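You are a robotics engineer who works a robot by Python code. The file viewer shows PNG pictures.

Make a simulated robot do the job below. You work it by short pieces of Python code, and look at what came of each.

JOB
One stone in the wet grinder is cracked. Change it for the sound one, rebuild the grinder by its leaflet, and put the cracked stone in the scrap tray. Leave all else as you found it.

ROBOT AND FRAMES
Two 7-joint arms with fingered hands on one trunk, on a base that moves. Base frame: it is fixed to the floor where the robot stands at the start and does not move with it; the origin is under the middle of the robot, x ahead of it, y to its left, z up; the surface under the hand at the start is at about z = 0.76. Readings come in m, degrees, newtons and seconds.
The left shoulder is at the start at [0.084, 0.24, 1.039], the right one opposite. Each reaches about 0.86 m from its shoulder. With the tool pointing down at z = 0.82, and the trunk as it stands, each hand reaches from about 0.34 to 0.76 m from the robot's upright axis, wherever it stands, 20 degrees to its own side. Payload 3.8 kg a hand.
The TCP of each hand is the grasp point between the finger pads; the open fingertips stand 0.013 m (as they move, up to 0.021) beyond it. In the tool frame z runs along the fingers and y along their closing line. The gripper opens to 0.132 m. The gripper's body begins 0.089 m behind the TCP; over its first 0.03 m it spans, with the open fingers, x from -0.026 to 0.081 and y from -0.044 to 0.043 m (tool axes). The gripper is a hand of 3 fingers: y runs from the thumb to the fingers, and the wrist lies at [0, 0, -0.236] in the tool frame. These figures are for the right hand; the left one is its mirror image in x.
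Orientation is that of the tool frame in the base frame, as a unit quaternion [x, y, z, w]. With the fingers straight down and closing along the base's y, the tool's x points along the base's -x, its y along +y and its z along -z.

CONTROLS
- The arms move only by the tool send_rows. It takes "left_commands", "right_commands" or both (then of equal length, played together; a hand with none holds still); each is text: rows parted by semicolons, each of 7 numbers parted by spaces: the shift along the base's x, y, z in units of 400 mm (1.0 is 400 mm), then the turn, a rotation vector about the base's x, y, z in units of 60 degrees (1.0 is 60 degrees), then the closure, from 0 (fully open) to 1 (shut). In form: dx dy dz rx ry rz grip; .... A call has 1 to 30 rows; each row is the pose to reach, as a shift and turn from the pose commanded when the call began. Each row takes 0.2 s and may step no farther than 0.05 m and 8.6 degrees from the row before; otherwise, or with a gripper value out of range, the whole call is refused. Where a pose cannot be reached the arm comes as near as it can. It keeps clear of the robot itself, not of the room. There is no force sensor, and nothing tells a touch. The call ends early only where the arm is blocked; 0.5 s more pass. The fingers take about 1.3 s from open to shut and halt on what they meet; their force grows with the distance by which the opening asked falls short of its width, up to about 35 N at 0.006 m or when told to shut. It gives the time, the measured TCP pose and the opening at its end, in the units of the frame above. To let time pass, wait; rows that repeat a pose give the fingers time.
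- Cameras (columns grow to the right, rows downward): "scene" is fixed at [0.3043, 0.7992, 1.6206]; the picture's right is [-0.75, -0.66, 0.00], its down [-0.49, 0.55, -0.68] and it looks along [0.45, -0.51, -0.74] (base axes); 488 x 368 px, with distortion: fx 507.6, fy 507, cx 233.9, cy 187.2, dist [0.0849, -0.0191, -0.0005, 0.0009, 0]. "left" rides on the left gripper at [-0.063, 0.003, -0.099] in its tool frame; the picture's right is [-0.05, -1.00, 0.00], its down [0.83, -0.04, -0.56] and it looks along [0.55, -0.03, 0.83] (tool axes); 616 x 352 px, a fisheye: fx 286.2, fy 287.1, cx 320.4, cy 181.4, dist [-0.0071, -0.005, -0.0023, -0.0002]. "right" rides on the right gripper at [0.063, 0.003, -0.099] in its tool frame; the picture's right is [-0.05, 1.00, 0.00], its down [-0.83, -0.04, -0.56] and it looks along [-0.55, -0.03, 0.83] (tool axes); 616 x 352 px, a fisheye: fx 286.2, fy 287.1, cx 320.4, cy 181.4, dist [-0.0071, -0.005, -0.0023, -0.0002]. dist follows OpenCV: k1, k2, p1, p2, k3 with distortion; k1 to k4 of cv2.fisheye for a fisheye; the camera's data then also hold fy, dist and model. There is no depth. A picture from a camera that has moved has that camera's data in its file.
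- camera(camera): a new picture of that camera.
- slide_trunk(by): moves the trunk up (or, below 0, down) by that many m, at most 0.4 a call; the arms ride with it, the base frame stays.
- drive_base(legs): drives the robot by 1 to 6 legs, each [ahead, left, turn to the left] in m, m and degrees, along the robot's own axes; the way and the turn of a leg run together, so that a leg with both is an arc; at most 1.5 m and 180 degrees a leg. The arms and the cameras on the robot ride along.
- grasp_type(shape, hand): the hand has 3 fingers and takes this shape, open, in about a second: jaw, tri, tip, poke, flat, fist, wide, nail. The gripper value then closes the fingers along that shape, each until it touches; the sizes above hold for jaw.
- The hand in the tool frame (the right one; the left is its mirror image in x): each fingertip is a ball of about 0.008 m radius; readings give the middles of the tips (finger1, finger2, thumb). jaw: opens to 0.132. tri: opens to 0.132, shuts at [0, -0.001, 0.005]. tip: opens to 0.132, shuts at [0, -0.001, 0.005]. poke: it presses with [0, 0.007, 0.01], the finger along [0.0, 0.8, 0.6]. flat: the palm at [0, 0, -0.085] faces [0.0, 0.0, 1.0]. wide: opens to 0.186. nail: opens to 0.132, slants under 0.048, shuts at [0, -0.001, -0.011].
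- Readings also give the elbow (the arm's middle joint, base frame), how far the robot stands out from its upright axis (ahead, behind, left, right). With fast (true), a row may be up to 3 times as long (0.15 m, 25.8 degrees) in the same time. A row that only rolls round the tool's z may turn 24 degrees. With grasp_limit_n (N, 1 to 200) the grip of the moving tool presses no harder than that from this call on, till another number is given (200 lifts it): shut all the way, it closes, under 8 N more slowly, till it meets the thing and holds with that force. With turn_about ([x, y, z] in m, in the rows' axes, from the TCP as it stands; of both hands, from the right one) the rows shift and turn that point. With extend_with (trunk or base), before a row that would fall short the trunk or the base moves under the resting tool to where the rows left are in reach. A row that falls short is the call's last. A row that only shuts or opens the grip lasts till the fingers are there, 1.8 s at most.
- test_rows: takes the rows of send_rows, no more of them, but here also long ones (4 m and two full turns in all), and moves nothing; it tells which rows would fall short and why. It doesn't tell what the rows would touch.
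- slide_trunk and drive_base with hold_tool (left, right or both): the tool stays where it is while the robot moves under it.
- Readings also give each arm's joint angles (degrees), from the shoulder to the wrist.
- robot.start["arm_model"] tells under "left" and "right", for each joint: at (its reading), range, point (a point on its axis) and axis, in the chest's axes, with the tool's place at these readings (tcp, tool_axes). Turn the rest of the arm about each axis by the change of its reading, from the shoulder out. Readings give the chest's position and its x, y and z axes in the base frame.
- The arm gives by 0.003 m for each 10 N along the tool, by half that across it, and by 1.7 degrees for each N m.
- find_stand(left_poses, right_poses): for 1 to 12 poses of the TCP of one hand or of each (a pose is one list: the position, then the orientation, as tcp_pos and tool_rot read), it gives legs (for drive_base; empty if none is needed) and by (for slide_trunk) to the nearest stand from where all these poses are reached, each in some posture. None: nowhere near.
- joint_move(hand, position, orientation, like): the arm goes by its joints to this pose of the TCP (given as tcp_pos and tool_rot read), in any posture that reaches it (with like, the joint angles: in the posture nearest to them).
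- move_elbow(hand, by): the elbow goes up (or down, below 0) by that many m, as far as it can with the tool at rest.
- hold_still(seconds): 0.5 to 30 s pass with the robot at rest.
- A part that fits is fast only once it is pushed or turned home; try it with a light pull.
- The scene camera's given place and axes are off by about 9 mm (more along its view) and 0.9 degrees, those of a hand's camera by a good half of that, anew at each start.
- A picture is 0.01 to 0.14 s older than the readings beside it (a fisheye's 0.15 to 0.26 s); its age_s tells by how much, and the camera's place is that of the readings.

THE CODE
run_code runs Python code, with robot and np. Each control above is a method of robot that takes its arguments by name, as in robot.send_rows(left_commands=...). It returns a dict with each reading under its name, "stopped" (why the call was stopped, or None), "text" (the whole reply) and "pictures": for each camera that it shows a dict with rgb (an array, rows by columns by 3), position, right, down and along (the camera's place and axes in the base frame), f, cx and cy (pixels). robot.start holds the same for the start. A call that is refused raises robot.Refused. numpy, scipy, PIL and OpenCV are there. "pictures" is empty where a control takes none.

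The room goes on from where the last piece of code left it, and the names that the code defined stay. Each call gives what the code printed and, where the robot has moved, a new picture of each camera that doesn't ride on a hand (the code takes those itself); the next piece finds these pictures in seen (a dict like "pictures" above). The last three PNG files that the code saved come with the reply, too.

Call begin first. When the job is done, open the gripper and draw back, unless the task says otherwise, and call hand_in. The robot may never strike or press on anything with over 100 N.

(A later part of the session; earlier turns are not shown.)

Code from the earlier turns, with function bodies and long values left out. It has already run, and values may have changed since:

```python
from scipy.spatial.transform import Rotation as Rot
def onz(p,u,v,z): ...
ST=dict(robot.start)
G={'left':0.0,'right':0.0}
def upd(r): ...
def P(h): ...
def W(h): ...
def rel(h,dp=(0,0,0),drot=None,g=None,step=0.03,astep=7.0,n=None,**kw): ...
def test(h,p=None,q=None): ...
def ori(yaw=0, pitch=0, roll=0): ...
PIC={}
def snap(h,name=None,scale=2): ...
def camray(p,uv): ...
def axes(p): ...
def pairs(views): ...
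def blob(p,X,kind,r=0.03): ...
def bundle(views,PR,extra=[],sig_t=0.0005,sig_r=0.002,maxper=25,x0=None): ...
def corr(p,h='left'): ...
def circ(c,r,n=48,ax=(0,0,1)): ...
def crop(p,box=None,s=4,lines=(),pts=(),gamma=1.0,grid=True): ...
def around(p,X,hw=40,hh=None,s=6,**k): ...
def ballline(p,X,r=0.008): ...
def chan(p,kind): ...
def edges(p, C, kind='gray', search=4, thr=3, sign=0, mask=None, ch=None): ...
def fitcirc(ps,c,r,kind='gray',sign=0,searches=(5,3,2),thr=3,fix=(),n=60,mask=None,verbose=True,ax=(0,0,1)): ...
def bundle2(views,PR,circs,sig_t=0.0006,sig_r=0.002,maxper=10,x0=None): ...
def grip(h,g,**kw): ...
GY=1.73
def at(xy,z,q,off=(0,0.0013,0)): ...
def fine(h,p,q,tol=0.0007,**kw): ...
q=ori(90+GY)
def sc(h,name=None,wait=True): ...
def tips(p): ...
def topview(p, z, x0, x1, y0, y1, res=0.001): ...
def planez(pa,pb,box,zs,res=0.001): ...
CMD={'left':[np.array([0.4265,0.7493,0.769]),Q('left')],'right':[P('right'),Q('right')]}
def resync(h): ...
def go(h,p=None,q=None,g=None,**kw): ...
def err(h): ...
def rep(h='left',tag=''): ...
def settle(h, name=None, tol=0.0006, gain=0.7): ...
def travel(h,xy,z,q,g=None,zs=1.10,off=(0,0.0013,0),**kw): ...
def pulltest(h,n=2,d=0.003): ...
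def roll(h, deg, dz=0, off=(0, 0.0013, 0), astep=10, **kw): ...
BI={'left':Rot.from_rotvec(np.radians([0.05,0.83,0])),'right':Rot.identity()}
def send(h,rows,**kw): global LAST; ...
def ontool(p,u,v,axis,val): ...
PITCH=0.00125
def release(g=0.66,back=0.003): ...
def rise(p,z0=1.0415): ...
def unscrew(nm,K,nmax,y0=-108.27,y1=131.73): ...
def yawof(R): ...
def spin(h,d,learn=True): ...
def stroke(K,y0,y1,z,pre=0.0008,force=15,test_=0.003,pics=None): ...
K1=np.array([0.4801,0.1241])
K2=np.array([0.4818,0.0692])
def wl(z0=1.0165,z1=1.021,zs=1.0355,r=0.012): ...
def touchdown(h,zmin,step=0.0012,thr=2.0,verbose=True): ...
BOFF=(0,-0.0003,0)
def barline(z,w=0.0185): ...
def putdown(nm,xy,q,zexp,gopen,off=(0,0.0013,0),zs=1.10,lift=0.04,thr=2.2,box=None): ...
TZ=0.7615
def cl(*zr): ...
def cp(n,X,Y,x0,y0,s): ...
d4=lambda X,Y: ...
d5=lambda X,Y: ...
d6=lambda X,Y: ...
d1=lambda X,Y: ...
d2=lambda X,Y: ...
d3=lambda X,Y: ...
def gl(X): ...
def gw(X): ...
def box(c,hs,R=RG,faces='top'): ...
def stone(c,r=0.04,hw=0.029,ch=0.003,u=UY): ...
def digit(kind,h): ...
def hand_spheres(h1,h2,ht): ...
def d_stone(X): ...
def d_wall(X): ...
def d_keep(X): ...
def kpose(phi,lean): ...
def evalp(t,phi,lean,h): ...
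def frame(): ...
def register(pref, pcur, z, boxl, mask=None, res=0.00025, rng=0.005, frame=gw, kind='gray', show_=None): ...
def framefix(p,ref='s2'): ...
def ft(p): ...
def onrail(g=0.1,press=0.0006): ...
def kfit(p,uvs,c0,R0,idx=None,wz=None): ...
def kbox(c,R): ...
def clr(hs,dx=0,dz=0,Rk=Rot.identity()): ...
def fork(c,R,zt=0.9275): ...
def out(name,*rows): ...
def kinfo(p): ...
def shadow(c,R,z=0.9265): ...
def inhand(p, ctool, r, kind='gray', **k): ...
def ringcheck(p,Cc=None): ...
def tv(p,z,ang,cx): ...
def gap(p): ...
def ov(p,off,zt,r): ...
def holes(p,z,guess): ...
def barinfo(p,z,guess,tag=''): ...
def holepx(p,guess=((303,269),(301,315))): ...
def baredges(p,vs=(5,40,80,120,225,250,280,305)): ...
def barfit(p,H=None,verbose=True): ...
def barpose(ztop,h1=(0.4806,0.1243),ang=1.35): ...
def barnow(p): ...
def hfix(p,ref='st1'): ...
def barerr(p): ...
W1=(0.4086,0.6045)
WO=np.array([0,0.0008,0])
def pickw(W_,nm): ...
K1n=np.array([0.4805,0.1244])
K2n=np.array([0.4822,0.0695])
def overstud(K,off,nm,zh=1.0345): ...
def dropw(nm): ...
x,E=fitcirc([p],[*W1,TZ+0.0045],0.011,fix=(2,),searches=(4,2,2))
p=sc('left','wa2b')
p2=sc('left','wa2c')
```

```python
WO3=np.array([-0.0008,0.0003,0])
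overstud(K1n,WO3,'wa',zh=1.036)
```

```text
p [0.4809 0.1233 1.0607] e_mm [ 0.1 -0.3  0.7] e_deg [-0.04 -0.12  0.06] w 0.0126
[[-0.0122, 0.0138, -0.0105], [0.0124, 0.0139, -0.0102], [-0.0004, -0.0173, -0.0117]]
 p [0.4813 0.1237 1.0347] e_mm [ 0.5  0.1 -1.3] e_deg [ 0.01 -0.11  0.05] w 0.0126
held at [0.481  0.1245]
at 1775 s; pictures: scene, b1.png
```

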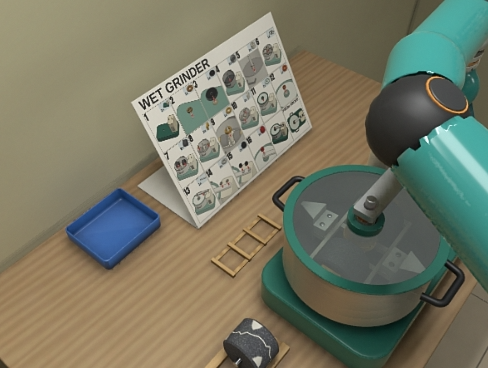

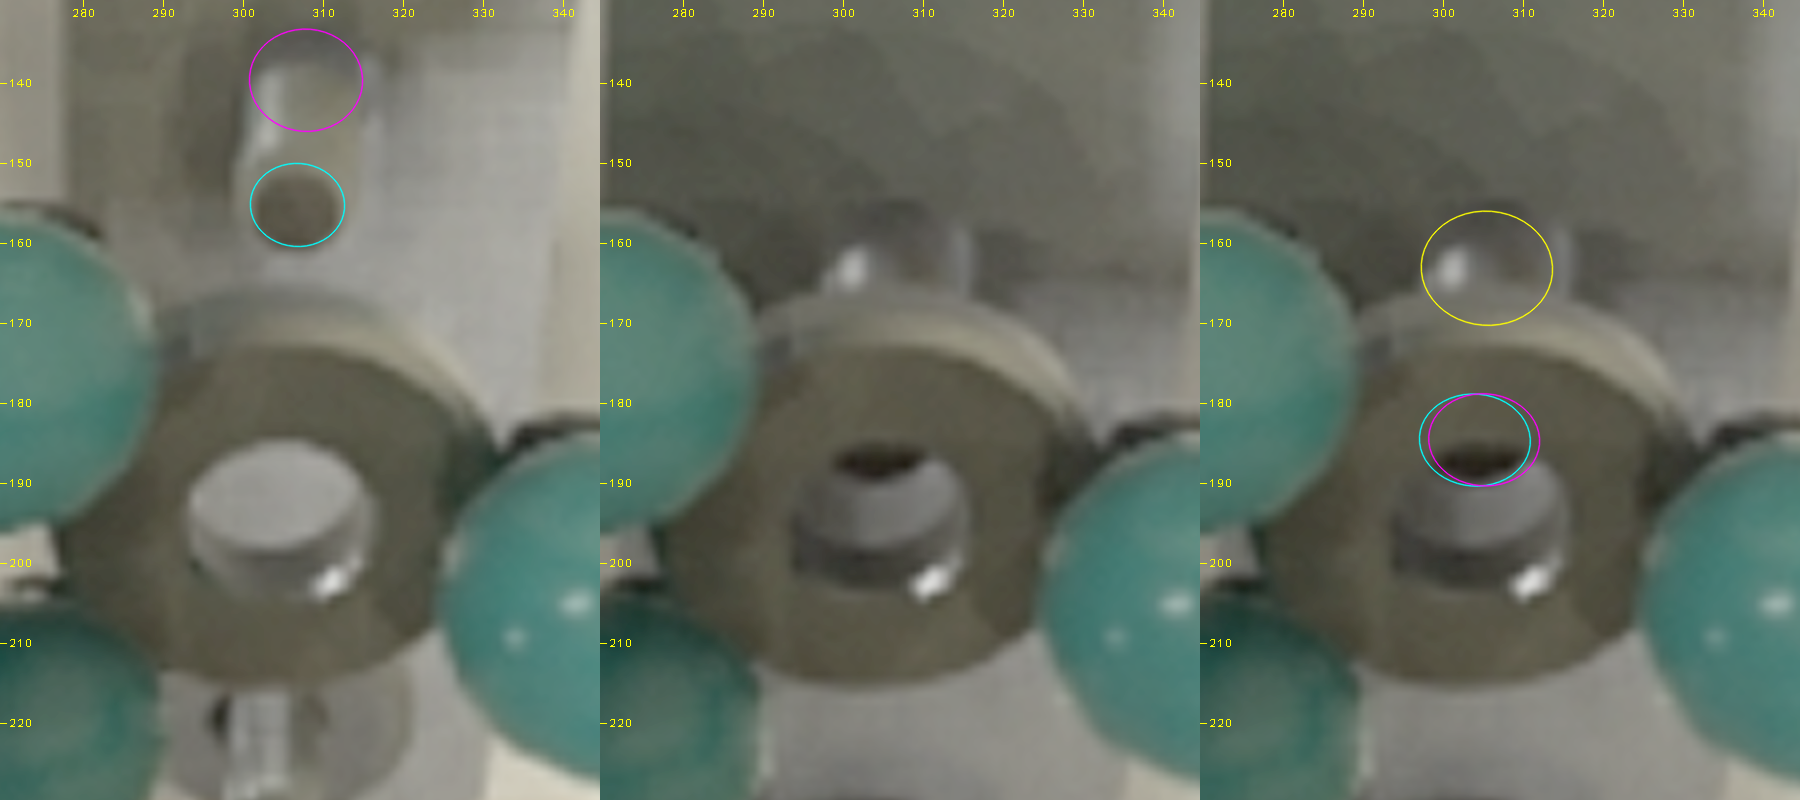

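```python
rel('left',(0.0002,0.0003,-0.001)); p=sc('left'); rep(); ims=[crop(p,(280,160,335,225),5.5,gamma=0.55)]
for i in range(5):
    rel('left',(0,0,-0.0014)); p=sc('left','wa5'); rep(); ims.append(crop(p,(280,160,335,225),5.5,gamma=0.55))
    if err('left')[0][2]>1.8: break
ft(p); out('b1',ims)
```

```text
p [0.4806 0.1234 1.0345] e_mm [-0.5 -0.5 -0.5] e_deg [-0.   -0.1   0.05] w 0.0132
 p [0.4815 0.1234 1.0329] e_mm [ 0.4 -0.5 -0.7] e_deg [-0.05 -0.09  0.04] w 0.0132
 p [0.4818 0.1241 1.0317] e_mm [ 0.7  0.2 -0.5] e_deg [-0.01 -0.13  0.08] w 0.0132
 p [0.4811 0.1236 1.0296] e_mm [ 0.1 -0.3 -1.2] e_deg [-0.02 -0.16  0.06] w 0.0132
 p [0.4814 0.124  1.0289] e_mm [ 0.4  0.1 -0.5] e_deg [ 0.04 -0.11  0.08] w 0.0124
 p [0.482  0.1234 1.0271] e_mm [ 0.9 -0.5 -0.9] e_deg [-0.02 -0.15  0.08] w 0.0124
[[-0.0122, 0.0138, -0.0105], [0.0127, 0.013, -0.0107], [-0.0004, -0.0173, -0.0117]]
at 1781 s; pictures: scene, b1.png
```

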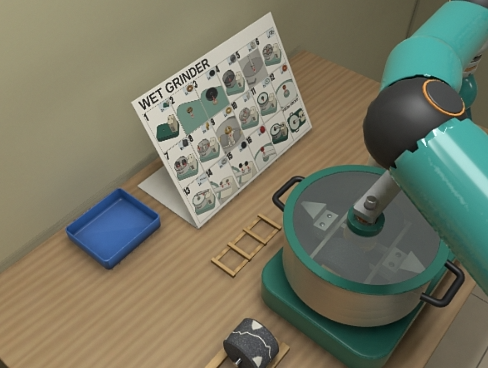

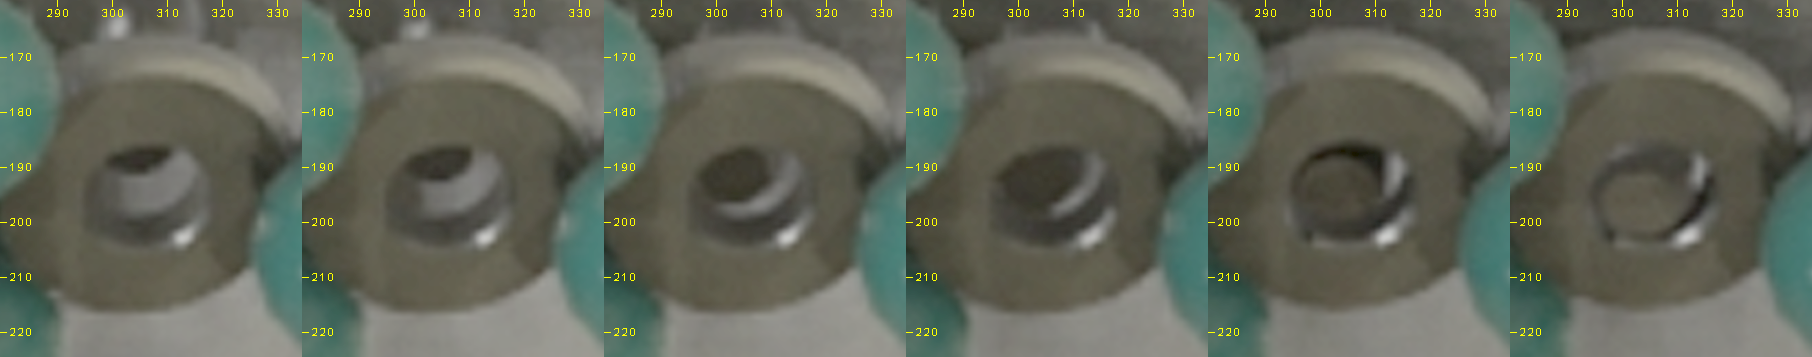

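```python
rel('left',(-0.0005,0,0)); dropw('wa')
r=upd(robot.grasp_type(shape='jaw',hand='left')); G['left']=0
go('left',at((0.4785,0.1847),1.075,q,BOFF),q,g=0.5); go('left',at((0.4785,0.1847),1.06,q,BOFF),q); p2=settle('left','wa9')
go('left',at((0.4785,0.1847),1.08,q,BOFF),q)
for n in ['k1a','k1b','k1c','k1d','k1e','k1f','k1g','k1h','k2a','k2h','k1_put0','k2_put0']: print(n,PIC[n]['tcp'].round(4),round(yawof(PIC[n]['rot']),1))
out('b2',[crop(p2,(265,195,345,305),7,gamma=0.7),crop(p2,(265,195,345,305),7,gamma=0.7,lines=wl())])
out('b3',[crop(PIC[n],(240,110,380,240),3.3,gamma=0.5) for n in('k1a','k1h','k2a','k2h')],[crop(PIC[n],(240,110,380,240),3.3,gamma=0.5) for n in('k1_put0','k2_put0','k1g','k1f')])
print(PITCH,BI['left'].as_rotvec())
```

```text
p [0.4801 0.1235 1.0204] e_mm [-0.5 -0.4  0.4] e_deg [-0.06 -0.15  0.07] w 0.0124
 p [0.4799 0.1236 1.0145] e_mm [-0.6 -0.3 -1. ] e_deg [-0.05 -0.09  0.07] w 0.0124
touch [(1.0141, -0.6), (1.014, 0.1), (1.0139, 0.8), (1.0134, 1.1), (1.0132, 1.7)]
 p [0.4803 0.1227 1.0139] e_mm [-0.3 -1.2  1.4] e_deg [-0.04 -0.16 -0.06] w 0.0139
k1a [0.482  0.124  1.0354] 91.8
k1b [0.4818 0.1241 1.0354] 91.8
k1c [0.4823 0.1299 1.037 ] 172.0
k1d [0.4804 0.1237 1.0698] 91.4
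k1e [0.4509 0.0996 1.0888] 170.7
k1f [0.4639 0.1114 1.0719] 157.1
k1g [0.4492 0.1147 1.084 ] 151.8
k1h [0.4816 0.1253 1.0847] 131.5
k2a [0.4831 0.0692 1.0741] 91.7
k2h [0.4827 0.07   1.0859] 131.6
k1_put0 [0.426  0.7007 0.7745] 91.6
k2_put0 [0.4253 0.6535 0.7748] 91.7
0.00125 [0. 0. 0.]
at 1799 s; pictures: scene, b1.png, b2.png, b3.png
```

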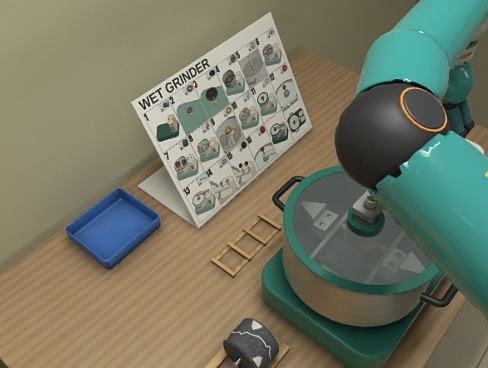

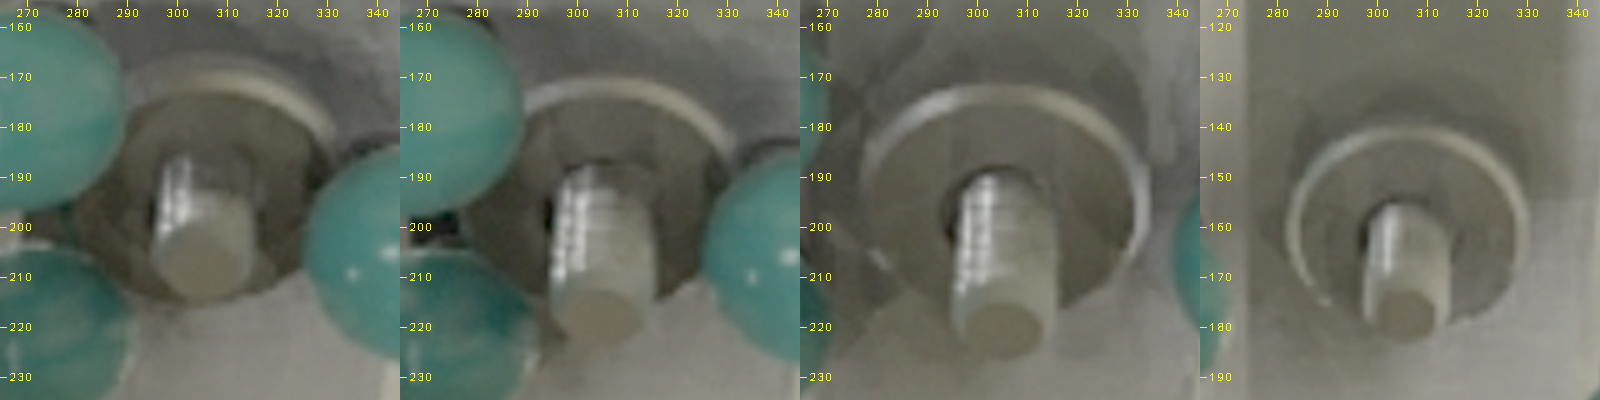

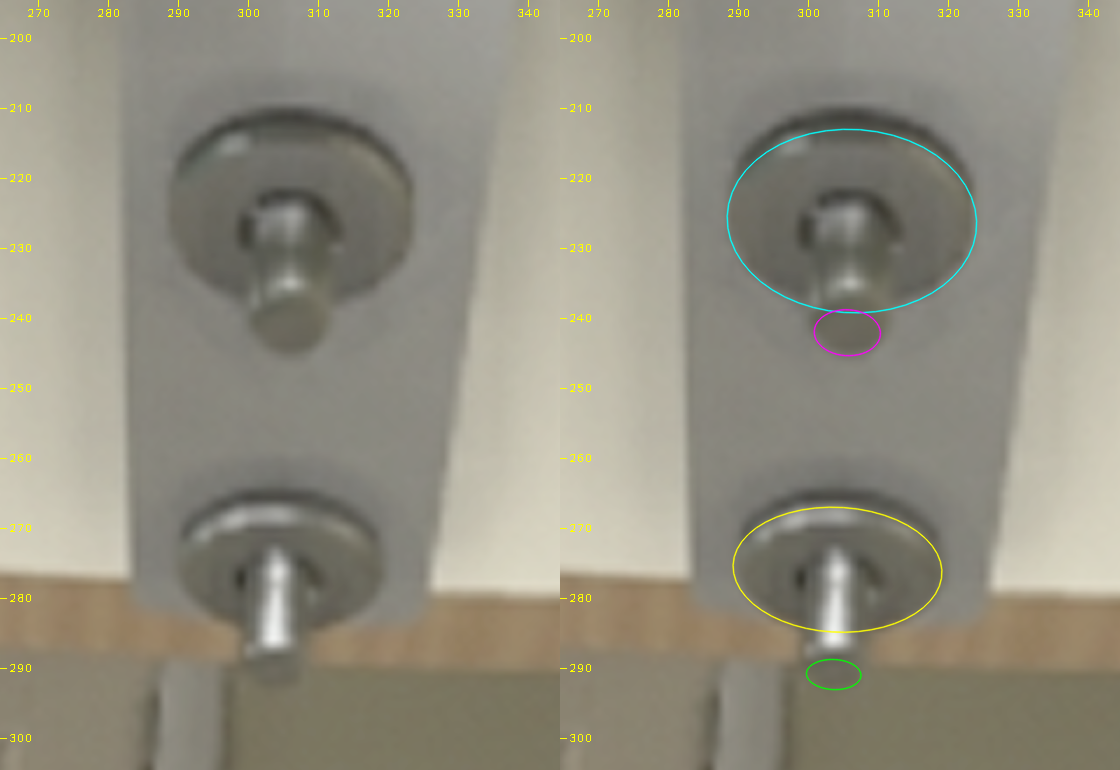

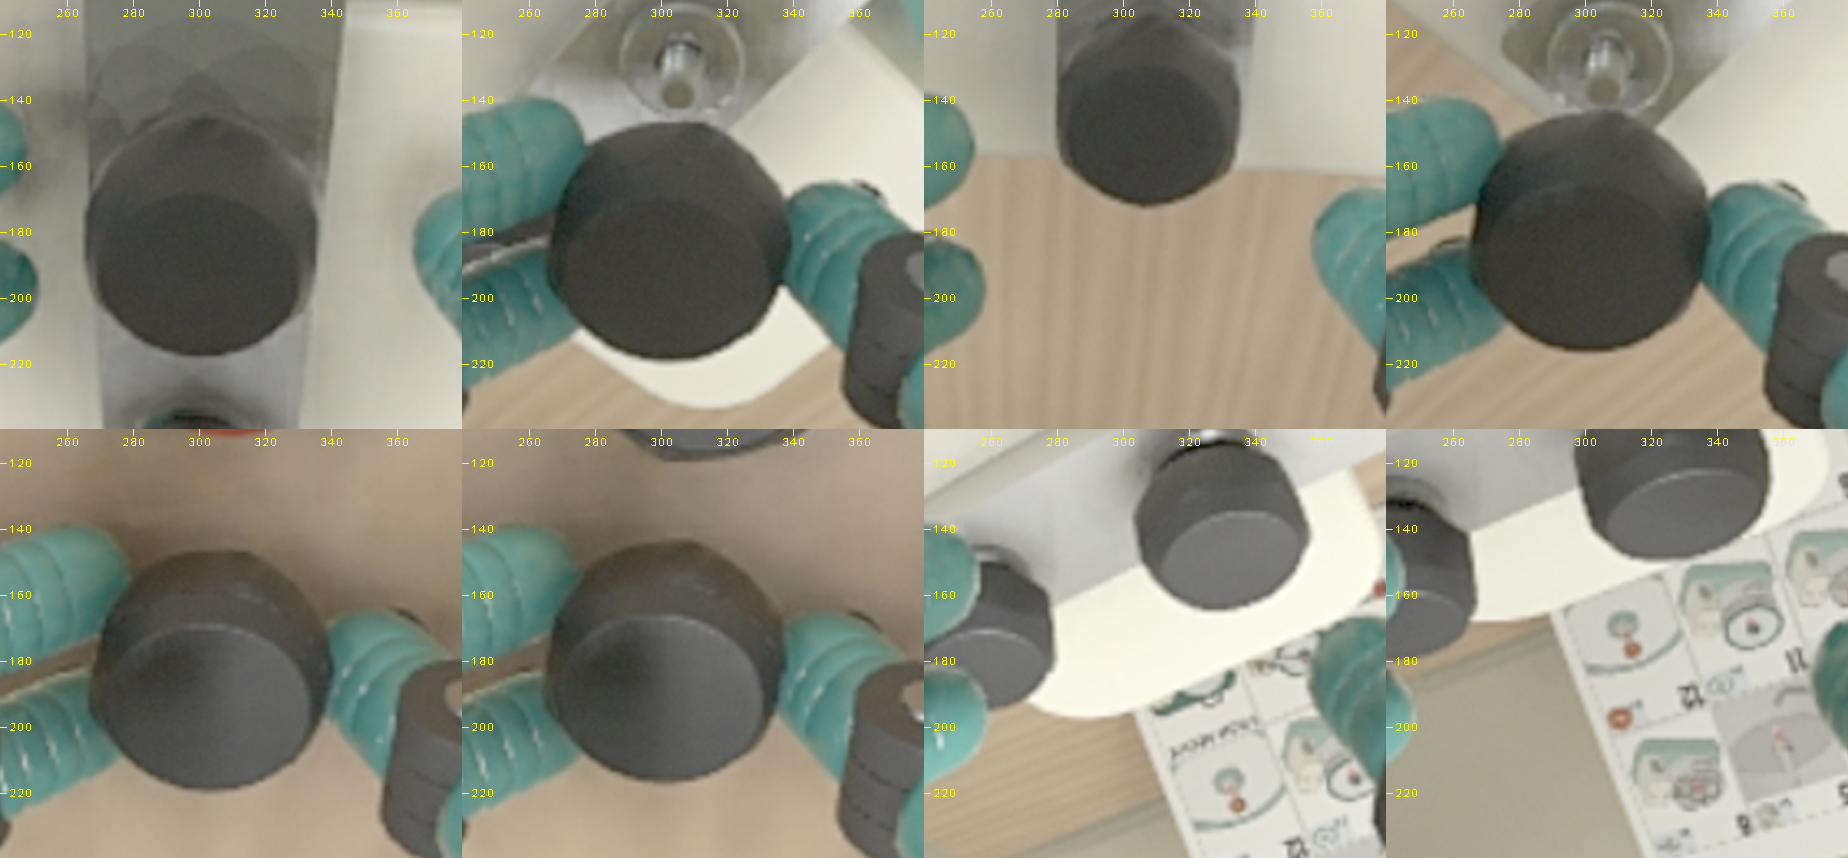

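```python
N2=(0.4243,0.6535); N1=(0.425,0.7007)
travel('left',N2,0.815,q,g=0.64,zs=1.085); p=settle('left','nq0'); rep()
xa,E=fitcirc([p],[*N2,0.7815],0.0127,fix=(2,3),searches=(4,2,2)); xb,E=fitcirc([p],[*N1,0.7815],0.0127,fix=(2,3),searches=(4,2,2))
def hexl(c,a,z,af=0.030): return np.array([[c[0]+af/np.sqrt(3)*np.cos(np.radians(a+30+60*i)),c[1]+af/np.sqrt(3)*np.sin(np.radians(a+30+60*i)),z] for i in range(7)])
out('b1',[crop(p,(255,20,365,190),7,gamma=0.6),crop(p,(255,20,365,190),7,gamma=0.6,lines=[circ(xa[:3],0.0127),circ(xb[:3],0.0127),hexl(xa,GY,0.763),hexl(xb,GY,0.763)])])
```

```text
p [0.4259 0.6531 0.8156] e_mm [ 0.3 -0.4  0.6] e_deg [-0.03 -0.1   0.06] w 0.0481
circle [0.4231 0.6538 0.7815 0.0127] n [51] med 0.33
circle [0.4249 0.7003 0.7815 0.0127] n [53] med 0.06
at 1807 s; pictures: scene, b1.png
```

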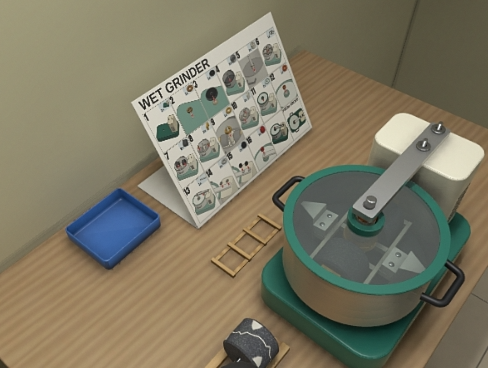

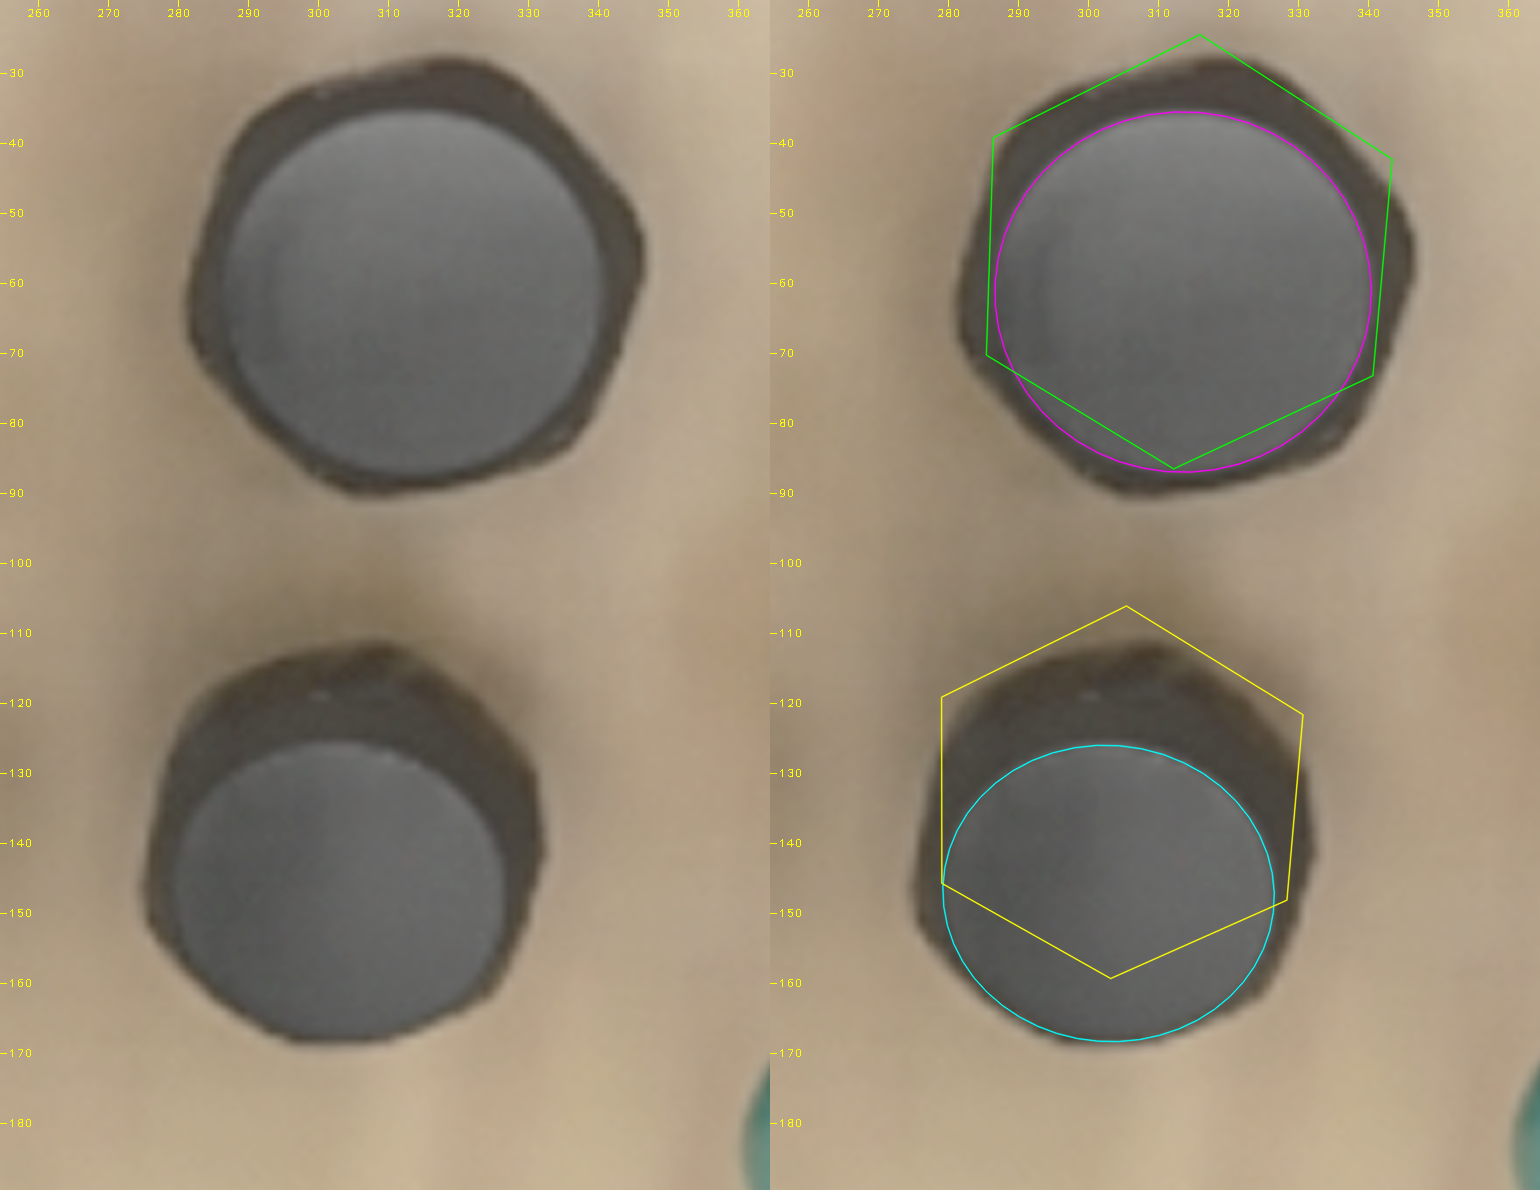

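```python
def nutfit(p,guess=(0,0.0015,-0.007)):
    X=p['tcp']+p['rot'].apply(guess); x,E=fitcirc([p],X,0.0127,fix=(2,3),searches=(5,3,2),thr=1,verbose=False); return p['rot'].inv().apply(x[:3]-p['tcp']),x
def pickn(N,yaw,nm):
    qn=ori(yaw)
    go('left',at(N,0.80,qn),qn,step=0.015); settle('left'); go('left',at(N,0.7752,qn),qn,step=0.007); p=settle('left',nm+'0'); rep(); print(nutfit(p,(0,0.0015,p['tcp'][2]-0.7815))[0].round(4)); a=crop(p,(245,130,365,235),5,gamma=0.5)
    grip('left',1.0,grasp_limit_n=15); p=sc('left',nm+'1'); rep(); ft(p); zt=p['tcp'][2]-0.7815; print(nutfit(p,(0,0.0015,zt))[0].round(4)); b=crop(p,(245,130,365,235),5,gamma=0.5)
    rel('left',(0,0,0.03),step=0.008); p=sc('left',nm+'2'); rep(); o,x=nutfit(p,(0,0.0015,zt)); print(o.round(4)); c=crop(p,(245,130,365,235),5,gamma=0.5,lines=[circ(x[:3],0.0127)])
    out('b1',[a,b,c]); return o
NO=pickn((0.4233,0.6538),90+GY-9,'nb')
for n in('k1h','k2h'): print(n,nutfit(PIC[n],(0,0.0015,-0.0065))[0].round(4))
```

```text
p [0.4244 0.6534 0.775 ] e_mm [-0.2 -0.2 -0.2] e_deg [-0.03  0.01  0.28] w 0.0482
[-0.0002  0.0015 -0.0065]
 p [0.4245 0.6534 0.7747] e_mm [-0.1 -0.3 -0.5] e_deg [-0.07 -0.06  0.34] w 0.0266
[[-0.0121, 0.021, 0.0044], [0.0125, 0.0201, 0.0051], [-0.0001, -0.0224, 0.004]]
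[-0.      0.0022 -0.0068]
 p [0.4244 0.6537 0.8051] e_mm [-0.1  0.1 -0.1] e_deg [-0.14 -0.03 -0.09] w 0.0266
[-0.0001  0.0022 -0.0068]
k1h [ 0.001   0.0019 -0.0065]
k2h [-0.0006  0.0022 -0.0065]
at 1813 s; pictures: scene, b1.png
```

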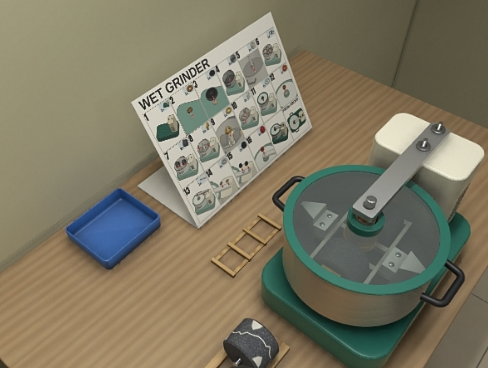

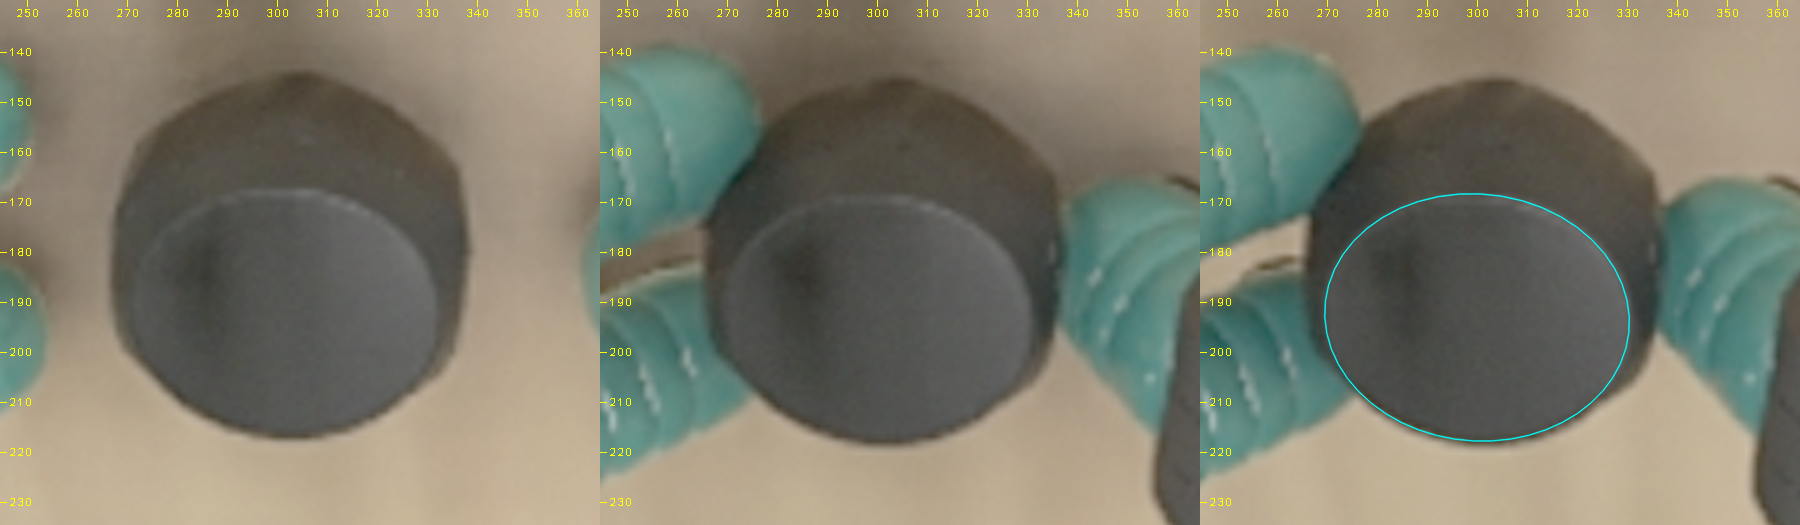

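```python
NOFF=np.array([0,0.0022,0]); qa=ori(131.73)
travel('left',K2n,1.086,qa,zs=1.09,off=NOFF,step=0.025); p=settle('left','nb3'); rep(); print(ST['left_joint angles'], ST["left joints allow a turn about the tool's z of"] if "left joints allow a turn about the tool's z of" in ST else ''); print(nutfit(p)[0].round(4))
def studl(K): return [circ([*K,1.035],0.003),circ([*K,1.0205],0.012)]
go('left',at(K2n,1.072,qa,NOFF),qa); p2=settle('left','nb4'); rep()
out('b1',[around(p_,[*K2n,1.028],25,s=12,lines=studl(K2n),gamma=0.7) for p_ in(p,p2,PIC['k2h'])])
```

```text
p [0.4835 0.071  1.0865] e_mm [-0.4  0.   0.5] e_deg [ 0.09 -0.04 -0.01] w 0.0257
[125.9, 8.5, -80.4, 58.2, -66.2, 91.2, 117.8] [290.0, -60.0]
[ 0.0005  0.0014 -0.007 ]
 p [0.4843 0.0708 1.0726] e_mm [ 0.4 -0.2  0.6] e_deg [ 0.12 -0.06 -0.02] w 0.0257
at 1825 s; pictures: scene, b1.png
```

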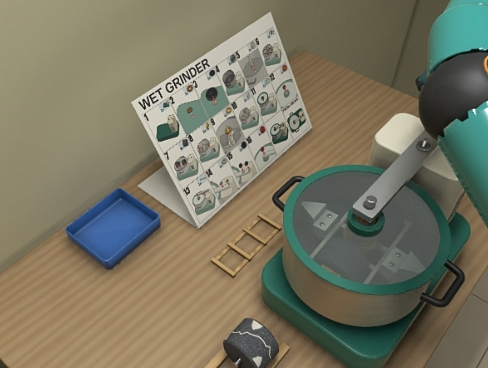

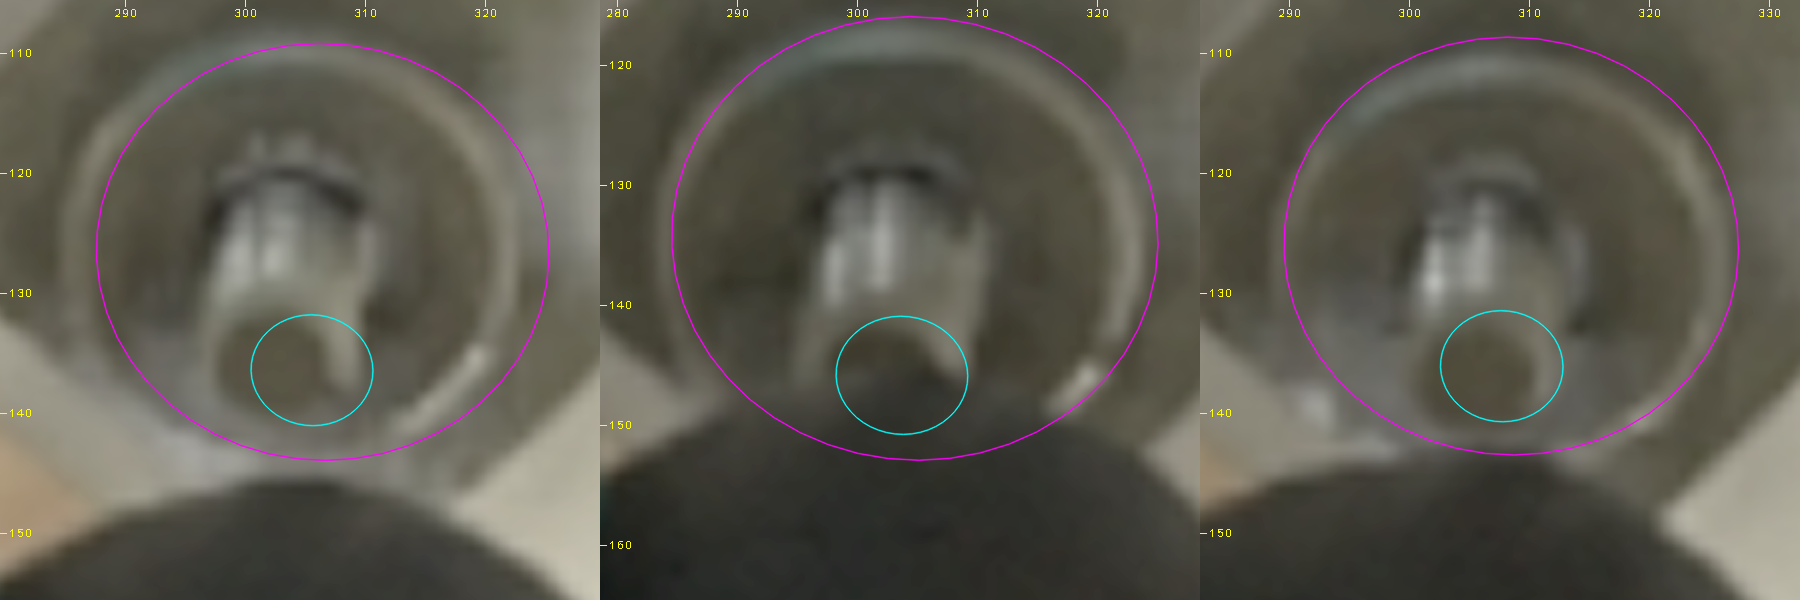

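```python
for n in('nb3','nb4'):
    print(nutfit(PIC[n])[0].round(4))
print(onz(PIC['nb3'],302.2,136.3,1.035).round(4),onz(PIC['nb4'],302.5,146.3,1.035).round(4),onz(PIC['k2h'],305.6,136.3,1.035).round(4), (PIC['k2h']['tcp']+PIC['k2h']['rot'].apply([-0.0006,0.0022,0.013])).round(4))
KK=np.array([0.4812,0.0687]); NOFF=np.array([0.0004,0.0015,0])
go('left',at(KK,1.058,qa,NOFF),qa,step=0.007); settle('left'); go('left',at(KK,1.0515,qa,NOFF),qa,step=0.004); p=settle('left','nb5',tol=0.0003); rep(); ims=[]
for i in range(9):
    rel('left',(0,0,-0.0015)); p=sc('left','nb6'); rep(); print('   ',nutfit(p)[0].round(4)); ims.append(crop(p,(255,115,355,230),2.1,gamma=0.5))
    if err('left')[0][2]>2.0: break
out('b1',ims)
```

```text
[ 0.0005  0.0014 -0.007 ]
[ 0.0005  0.0014 -0.007 ]
[0.4808 0.0682 1.035 ] [0.482  0.0688 1.035 ] [0.4815 0.0685 1.035 ] [0.4807 0.069  1.0729]
 p [0.4819 0.0706 1.0515] e_mm [-0.1  0.6  0. ] e_deg [-0.19  0.31 -0.03] w 0.0257
 p [0.4824 0.0706 1.0507] e_mm [0.3 0.6 0.7] e_deg [-0.19  0.36 -0.03] w 0.0257
    [ 0.0005  0.0014 -0.007 ]
 p [0.482  0.0705 1.0485] e_mm [-0.   0.5  0. ] e_deg [-0.17  0.32 -0.02] w 0.0257
    [ 0.0005  0.0014 -0.007 ]
 p [0.4819 0.0698 1.0474] e_mm [-0.1 -0.2  0.4] e_deg [-0.28  0.27 -0.  ] w 0.0257
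    [ 0.0006  0.0014 -0.007 ]
 p [0.4817 0.0702 1.0457] e_mm [-0.3  0.2  0.2] e_deg [-0.22  0.21  0.02] w 0.0256
    [ 0.0005  0.0013 -0.007 ]
 p [0.4815 0.0694 1.0445] e_mm [-0.5 -0.6  0.5] e_deg [-0.22  0.29 -0.11] w 0.0256
    [ 0.0005  0.0014 -0.007 ]
 p [0.482  0.0701 1.0428] e_mm [-0.1  0.1  0.3] e_deg [-0.1   0.35 -0.11] w 0.0256
    [ 0.0005  0.0014 -0.007 ]
 p [0.4829 0.0695 1.0407] e_mm [ 0.8 -0.5 -0.3] e_deg [-0.25  0.32 -0.12] w 0.0256
    [ 0.0005  0.0013 -0.007 ]
 p [0.4831 0.0705 1.0385] e_mm [ 1.   0.5 -1. ] e_deg [-0.29  0.26 -0.03] w 0.0254
    [ 0.0007  0.0013 -0.007 ]
 p [0.4831 0.0705 1.0383] e_mm [1.1 0.5 0.3] e_deg [-0.31  0.26 -0.03] w 0.0254
    [ 0.0009  0.0014 -0.007 ]
at 1838 s; pictures: scene, b1.png
```

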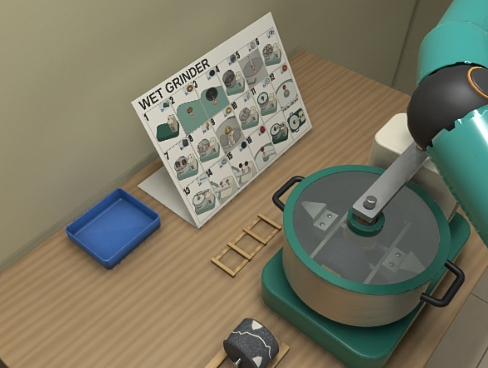

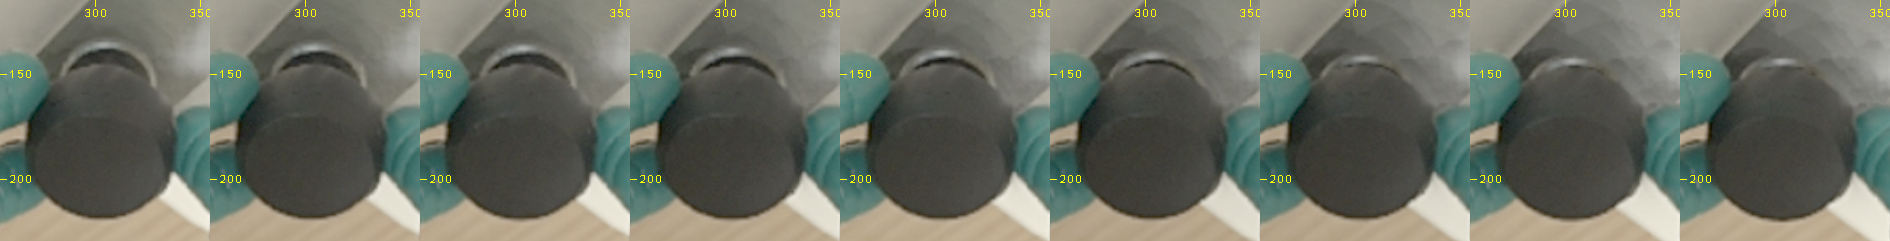

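```python
rel('left',(0.0007,0.0004,-0.0012)); p=sc('left'); rep(); rel('left',(0,0,-0.0008)); p=sc('left','nb7'); rep(); print(nutfit(p)[0].round(4))
def turn(d,off,n=4,ims=None):
    for i in range(n):
        roll('left',d/n,dz=PITCH*d/n/360,off=off,astep=8.2); p=sc('left','nturn'); o=nutfit(p)[0]; e,a=err('left')
        print('yaw %.0f'%yawof(CMD['left'][1]),'z %.4f'%P('left')[2],'e',e.round(1),a.round(2),'nut',(o*1000).round(1),'axis',(p['tcp']+p['rot'].apply(o))[:2].round(4),'w',W('left'))
        if ims is not None: ims.append(crop(p,(250,125,360,235),3.4,gamma=0.5))
        if abs(a[2])>1.2: print('torque'); return False
    return True
ims=[crop(p,(250,125,360,235),3.4,gamma=0.5)]; turn(-240,NOFF,ims=ims); out('b1',ims)
```

```text
p [0.4833 0.07   1.0384] e_mm [ 0.6 -0.4  1.6] e_deg [-0.3   0.25 -0.02] w 0.0254
 p [0.4831 0.0698 1.0382] e_mm [ 0.4 -0.6  2.2] e_deg [-0.38  0.27 -0.02] w 0.0255
[ 0.0013  0.0016 -0.007 ]
yaw 72 z 1.0380 e [-0.5 -0.6  2.2] [-0.3   0.28  0.04] nut [ 1.4  1.4 -7. ] axis [0.4812 0.0676] w 0.0256
yaw 12 z 1.0382 e [-0.6 -1.   2.6] [0.09 0.2  0.28] nut [ 1.3  1.2 -7. ] axis [0.4805 0.0675] w 0.0256
yaw -48 z 1.0376 e [ 0.3 -0.8  2.2] [-0.04 -0.14 -0.03] nut [ 1.   1.8 -7. ] axis [0.482 0.069] w 0.0254
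yaw -108 z 1.0376 e [-0.2 -0.4  2.5] [-0.25 -0.38  0.31] nut [ 1.2  1.5 -7. ] axis [0.4819 0.0695] w 0.0255
at 1849 s; pictures: scene, b1.png
```

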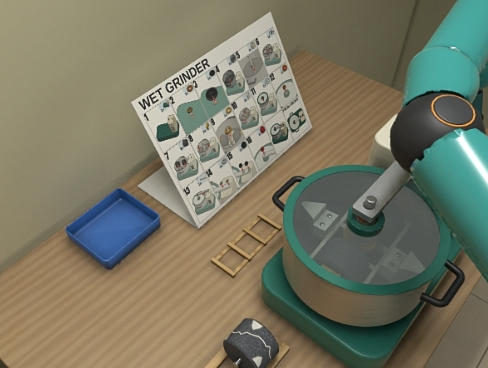

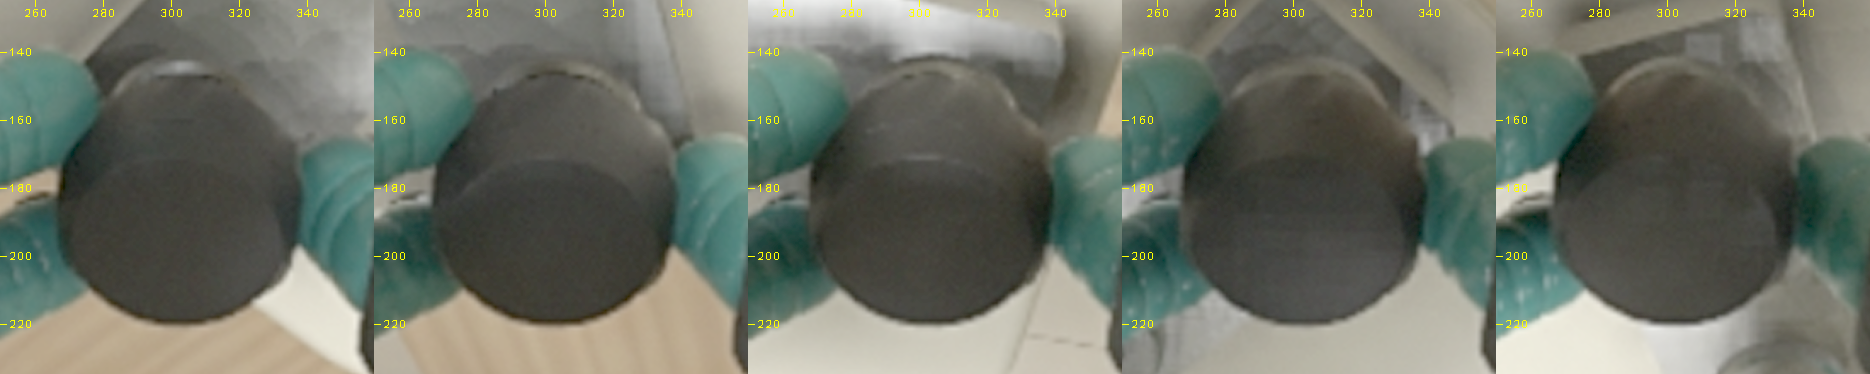

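```python
rel('left',(0,0,0.005),step=0.003); p=sc('left'); rep('left','pull'); print(nutfit(p)[0].round(4))
rel('left',(0,0,-0.0025)); grip('left',0.66)
KK=np.array([0.4816,0.0690]); NOFF=np.array([0.0002,0.0018,0]); TOT={'k2':240}
def tstroke(K,key,z,d=-240,y0=131.73,force=15,pre=-0.0012,ims=None,n=4):
    c=CMD['left'][0]; qa=ori(y0)
    go('left',[c[0],c[1],max(c[2],z+0.024)],step=0.012)
    spin('left',y0-yawof(CMD['left'][1]),learn=False)
    go('left',at(K,z+0.014,qa,NOFF),qa); settle('left',gain=0.6)
    go('left',at(K,z,qa,NOFF),qa,step=0.01); p=sc('left','npre'); rep('left','before'); 
    if ims is not None: ims.append(crop(p,(250,125,360,235),3.4,gamma=0.5))
    grip('left',1.0,grasp_limit_n=force); rel('left',(0,0,pre))
    ok=turn(d,NOFF,n=n,ims=ims); TOT[key]+=y0-yawof(CMD['left'][1]); print('total',round(TOT[key]))
    return ok
rows=[]
for z in (1.0375,1.0367):
    ims=[]; ok=tstroke(KK,'k2',z,ims=ims); rows.append(ims); rel('left',(0,0,0.001)); grip('left',0.66)
    if not ok: break
out('b1',*rows)
```

```text
pull p [0.4803 0.0692 1.0383] e_mm [-0.1  0.  -1.9] e_deg [-0.11 -0.26  0.28] w 0.0252
[ 0.0004  0.0017 -0.007 ]
before p [0.4837 0.0704 1.0376] e_mm [0.9 0.  0.1] e_deg [-0.05  0.06  0.27] w 0.045
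yaw 72 z 1.0367 e [ 0.4 -0.5  0.7] [-0.16  0.37  0.18] nut [ 1.7  2.1 -7. ] axis [0.4814 0.0672] w 0.0265
yaw 12 z 1.0363 e [-0.6 -0.8  0.4] [0.27 0.21 0.1 ] nut [ 1.5  2.  -7. ] axis [0.4797 0.0681] w 0.0264
yaw -48 z 1.0363 e [-0.7 -0.1  0.6] [ 0.25 -0.   -0.02] nut [ 1.7  2.  -7. ] axis [0.4801 0.0701] w 0.0264
yaw -108 z 1.0367 e [-0.2 -0.4  1.2] [ 0.14 -0.19 -0.1 ] nut [ 1.6  2.  -7. ] axis [0.482  0.0698] w 0.0264
total 480
before p [0.4827 0.0703 1.0358] e_mm [-0.1 -0.  -0.9] e_deg [-0.33 -0.03 -0.1 ] w 0.0453
yaw 72 z 1.0350 e [ 0.3 -0.5 -0.3] [-0.19  0.21  0.2 ] nut [ 3.  2. -7.] axis [0.4809 0.0659] w 0.0255
yaw 12 z 1.0350 e [-0.1 -0.4 -0.1] [-0.08  0.18  0.26] nut [ 2.9  1.4 -7. ] axis [0.4789 0.0676] w 0.0254
yaw -48 z 1.0348 e [ 0.  -0.8 -0.1] [ 0.13 -0.17  0.03] nut [ 2.4  2.5 -7. ] axis [0.4807 0.0703] w 0.0248
yaw -108 z 1.0343 e [-0.  -0.5 -0.4] [-0.02 -0.42 -0.14] nut [ 2.9  1.8 -7. ] axis [0.4824 0.0711] w 0.0243
total 720
at 1893 s; pictures: scene, b1.png
```

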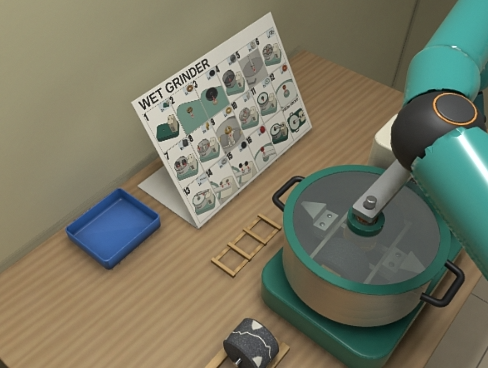

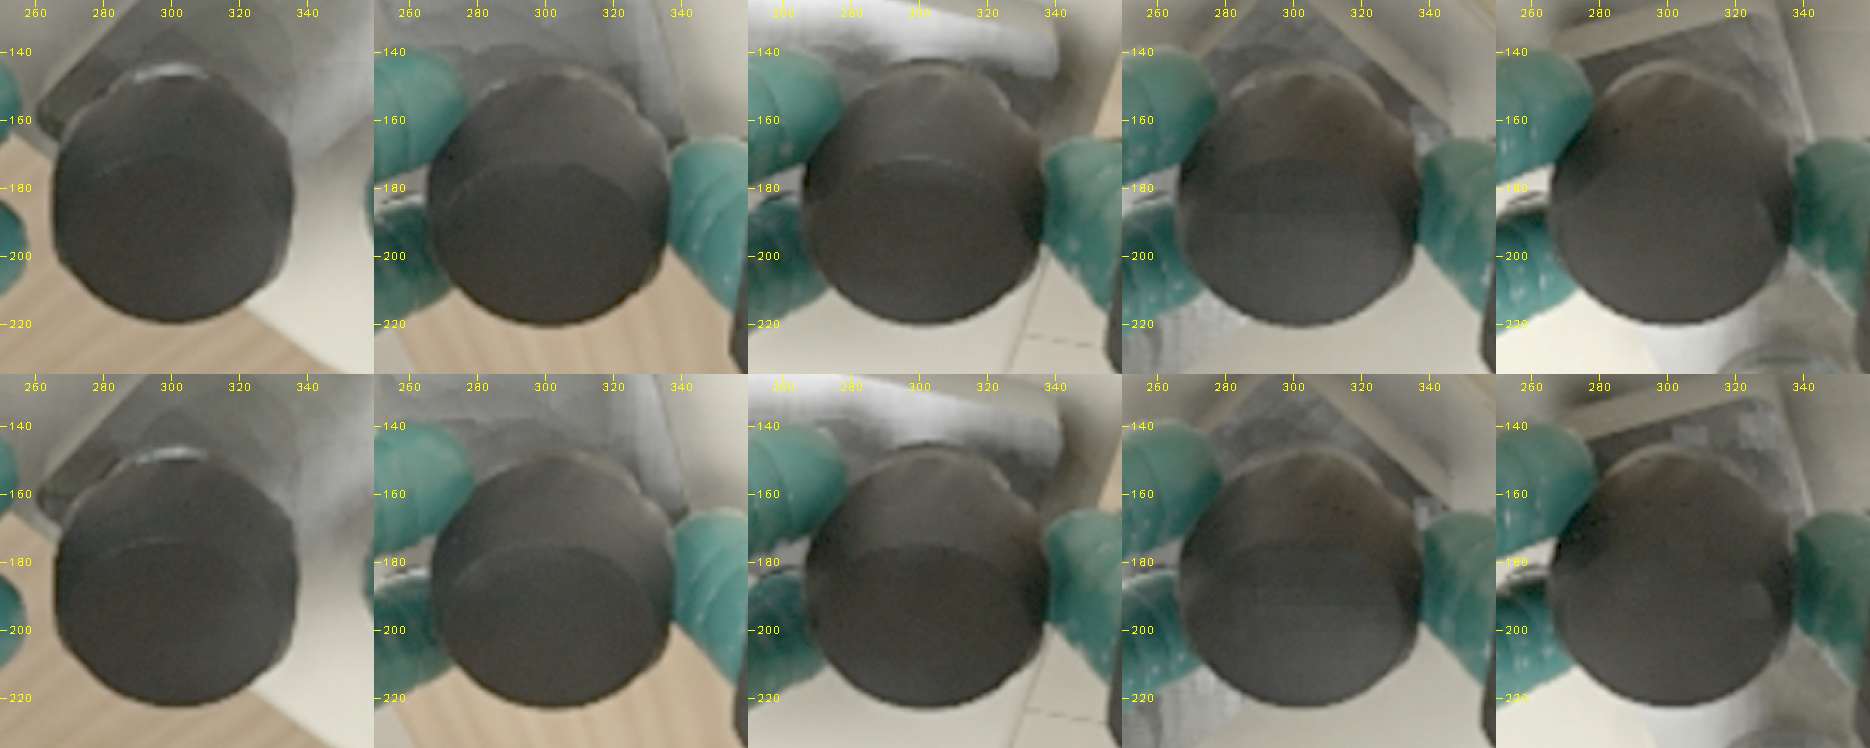

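```python
rel('left',(0,0,0.03),step=0.012); spin('left',150-yawof(CMD['left'][1]),learn=False)
QS=Rot.from_euler('y',-22,degrees=True)*ori(150); PS=np.array([0.45,0.115,1.085])
go('left',[0.465,0.095,1.085]); test('left',PS,QS)
go('left',PS,QS); p=settle('left','ns0'); rep(); print(ST['left_joint angles'])
rise(p)
Ln=[circ([*K,1.0415],0.0127) for K in(K1,K2)]
out('b1',[crop(p,(220,90,380,210),6,gamma=0.6,lines=Ln),crop(PIC['k1g'],(220,90,380,210),6,gamma=0.6,lines=Ln)])
rise(PIC['k1g'])
```

```text
every row is in reach
left fingertips at the last pose, as now bent (base frame): [[0.428, 0.094, 1.069], [0.447, 0.083, 1.077], [0.465, 0.141, 1.087]]
 p [0.4506 0.1142 1.0847] e_mm [ 0.6 -0.8 -0.3] e_deg [-0.35  0.15  0.03] w 0.044
[140.9, 21.2, -94.0, 96.6, -73.6, 70.7, 161.1]
rise [0.   3.57] -3.57
rise [ 2.24 -0.1 ] 2.33
at 1901 s; pictures: scene, b1.png
```

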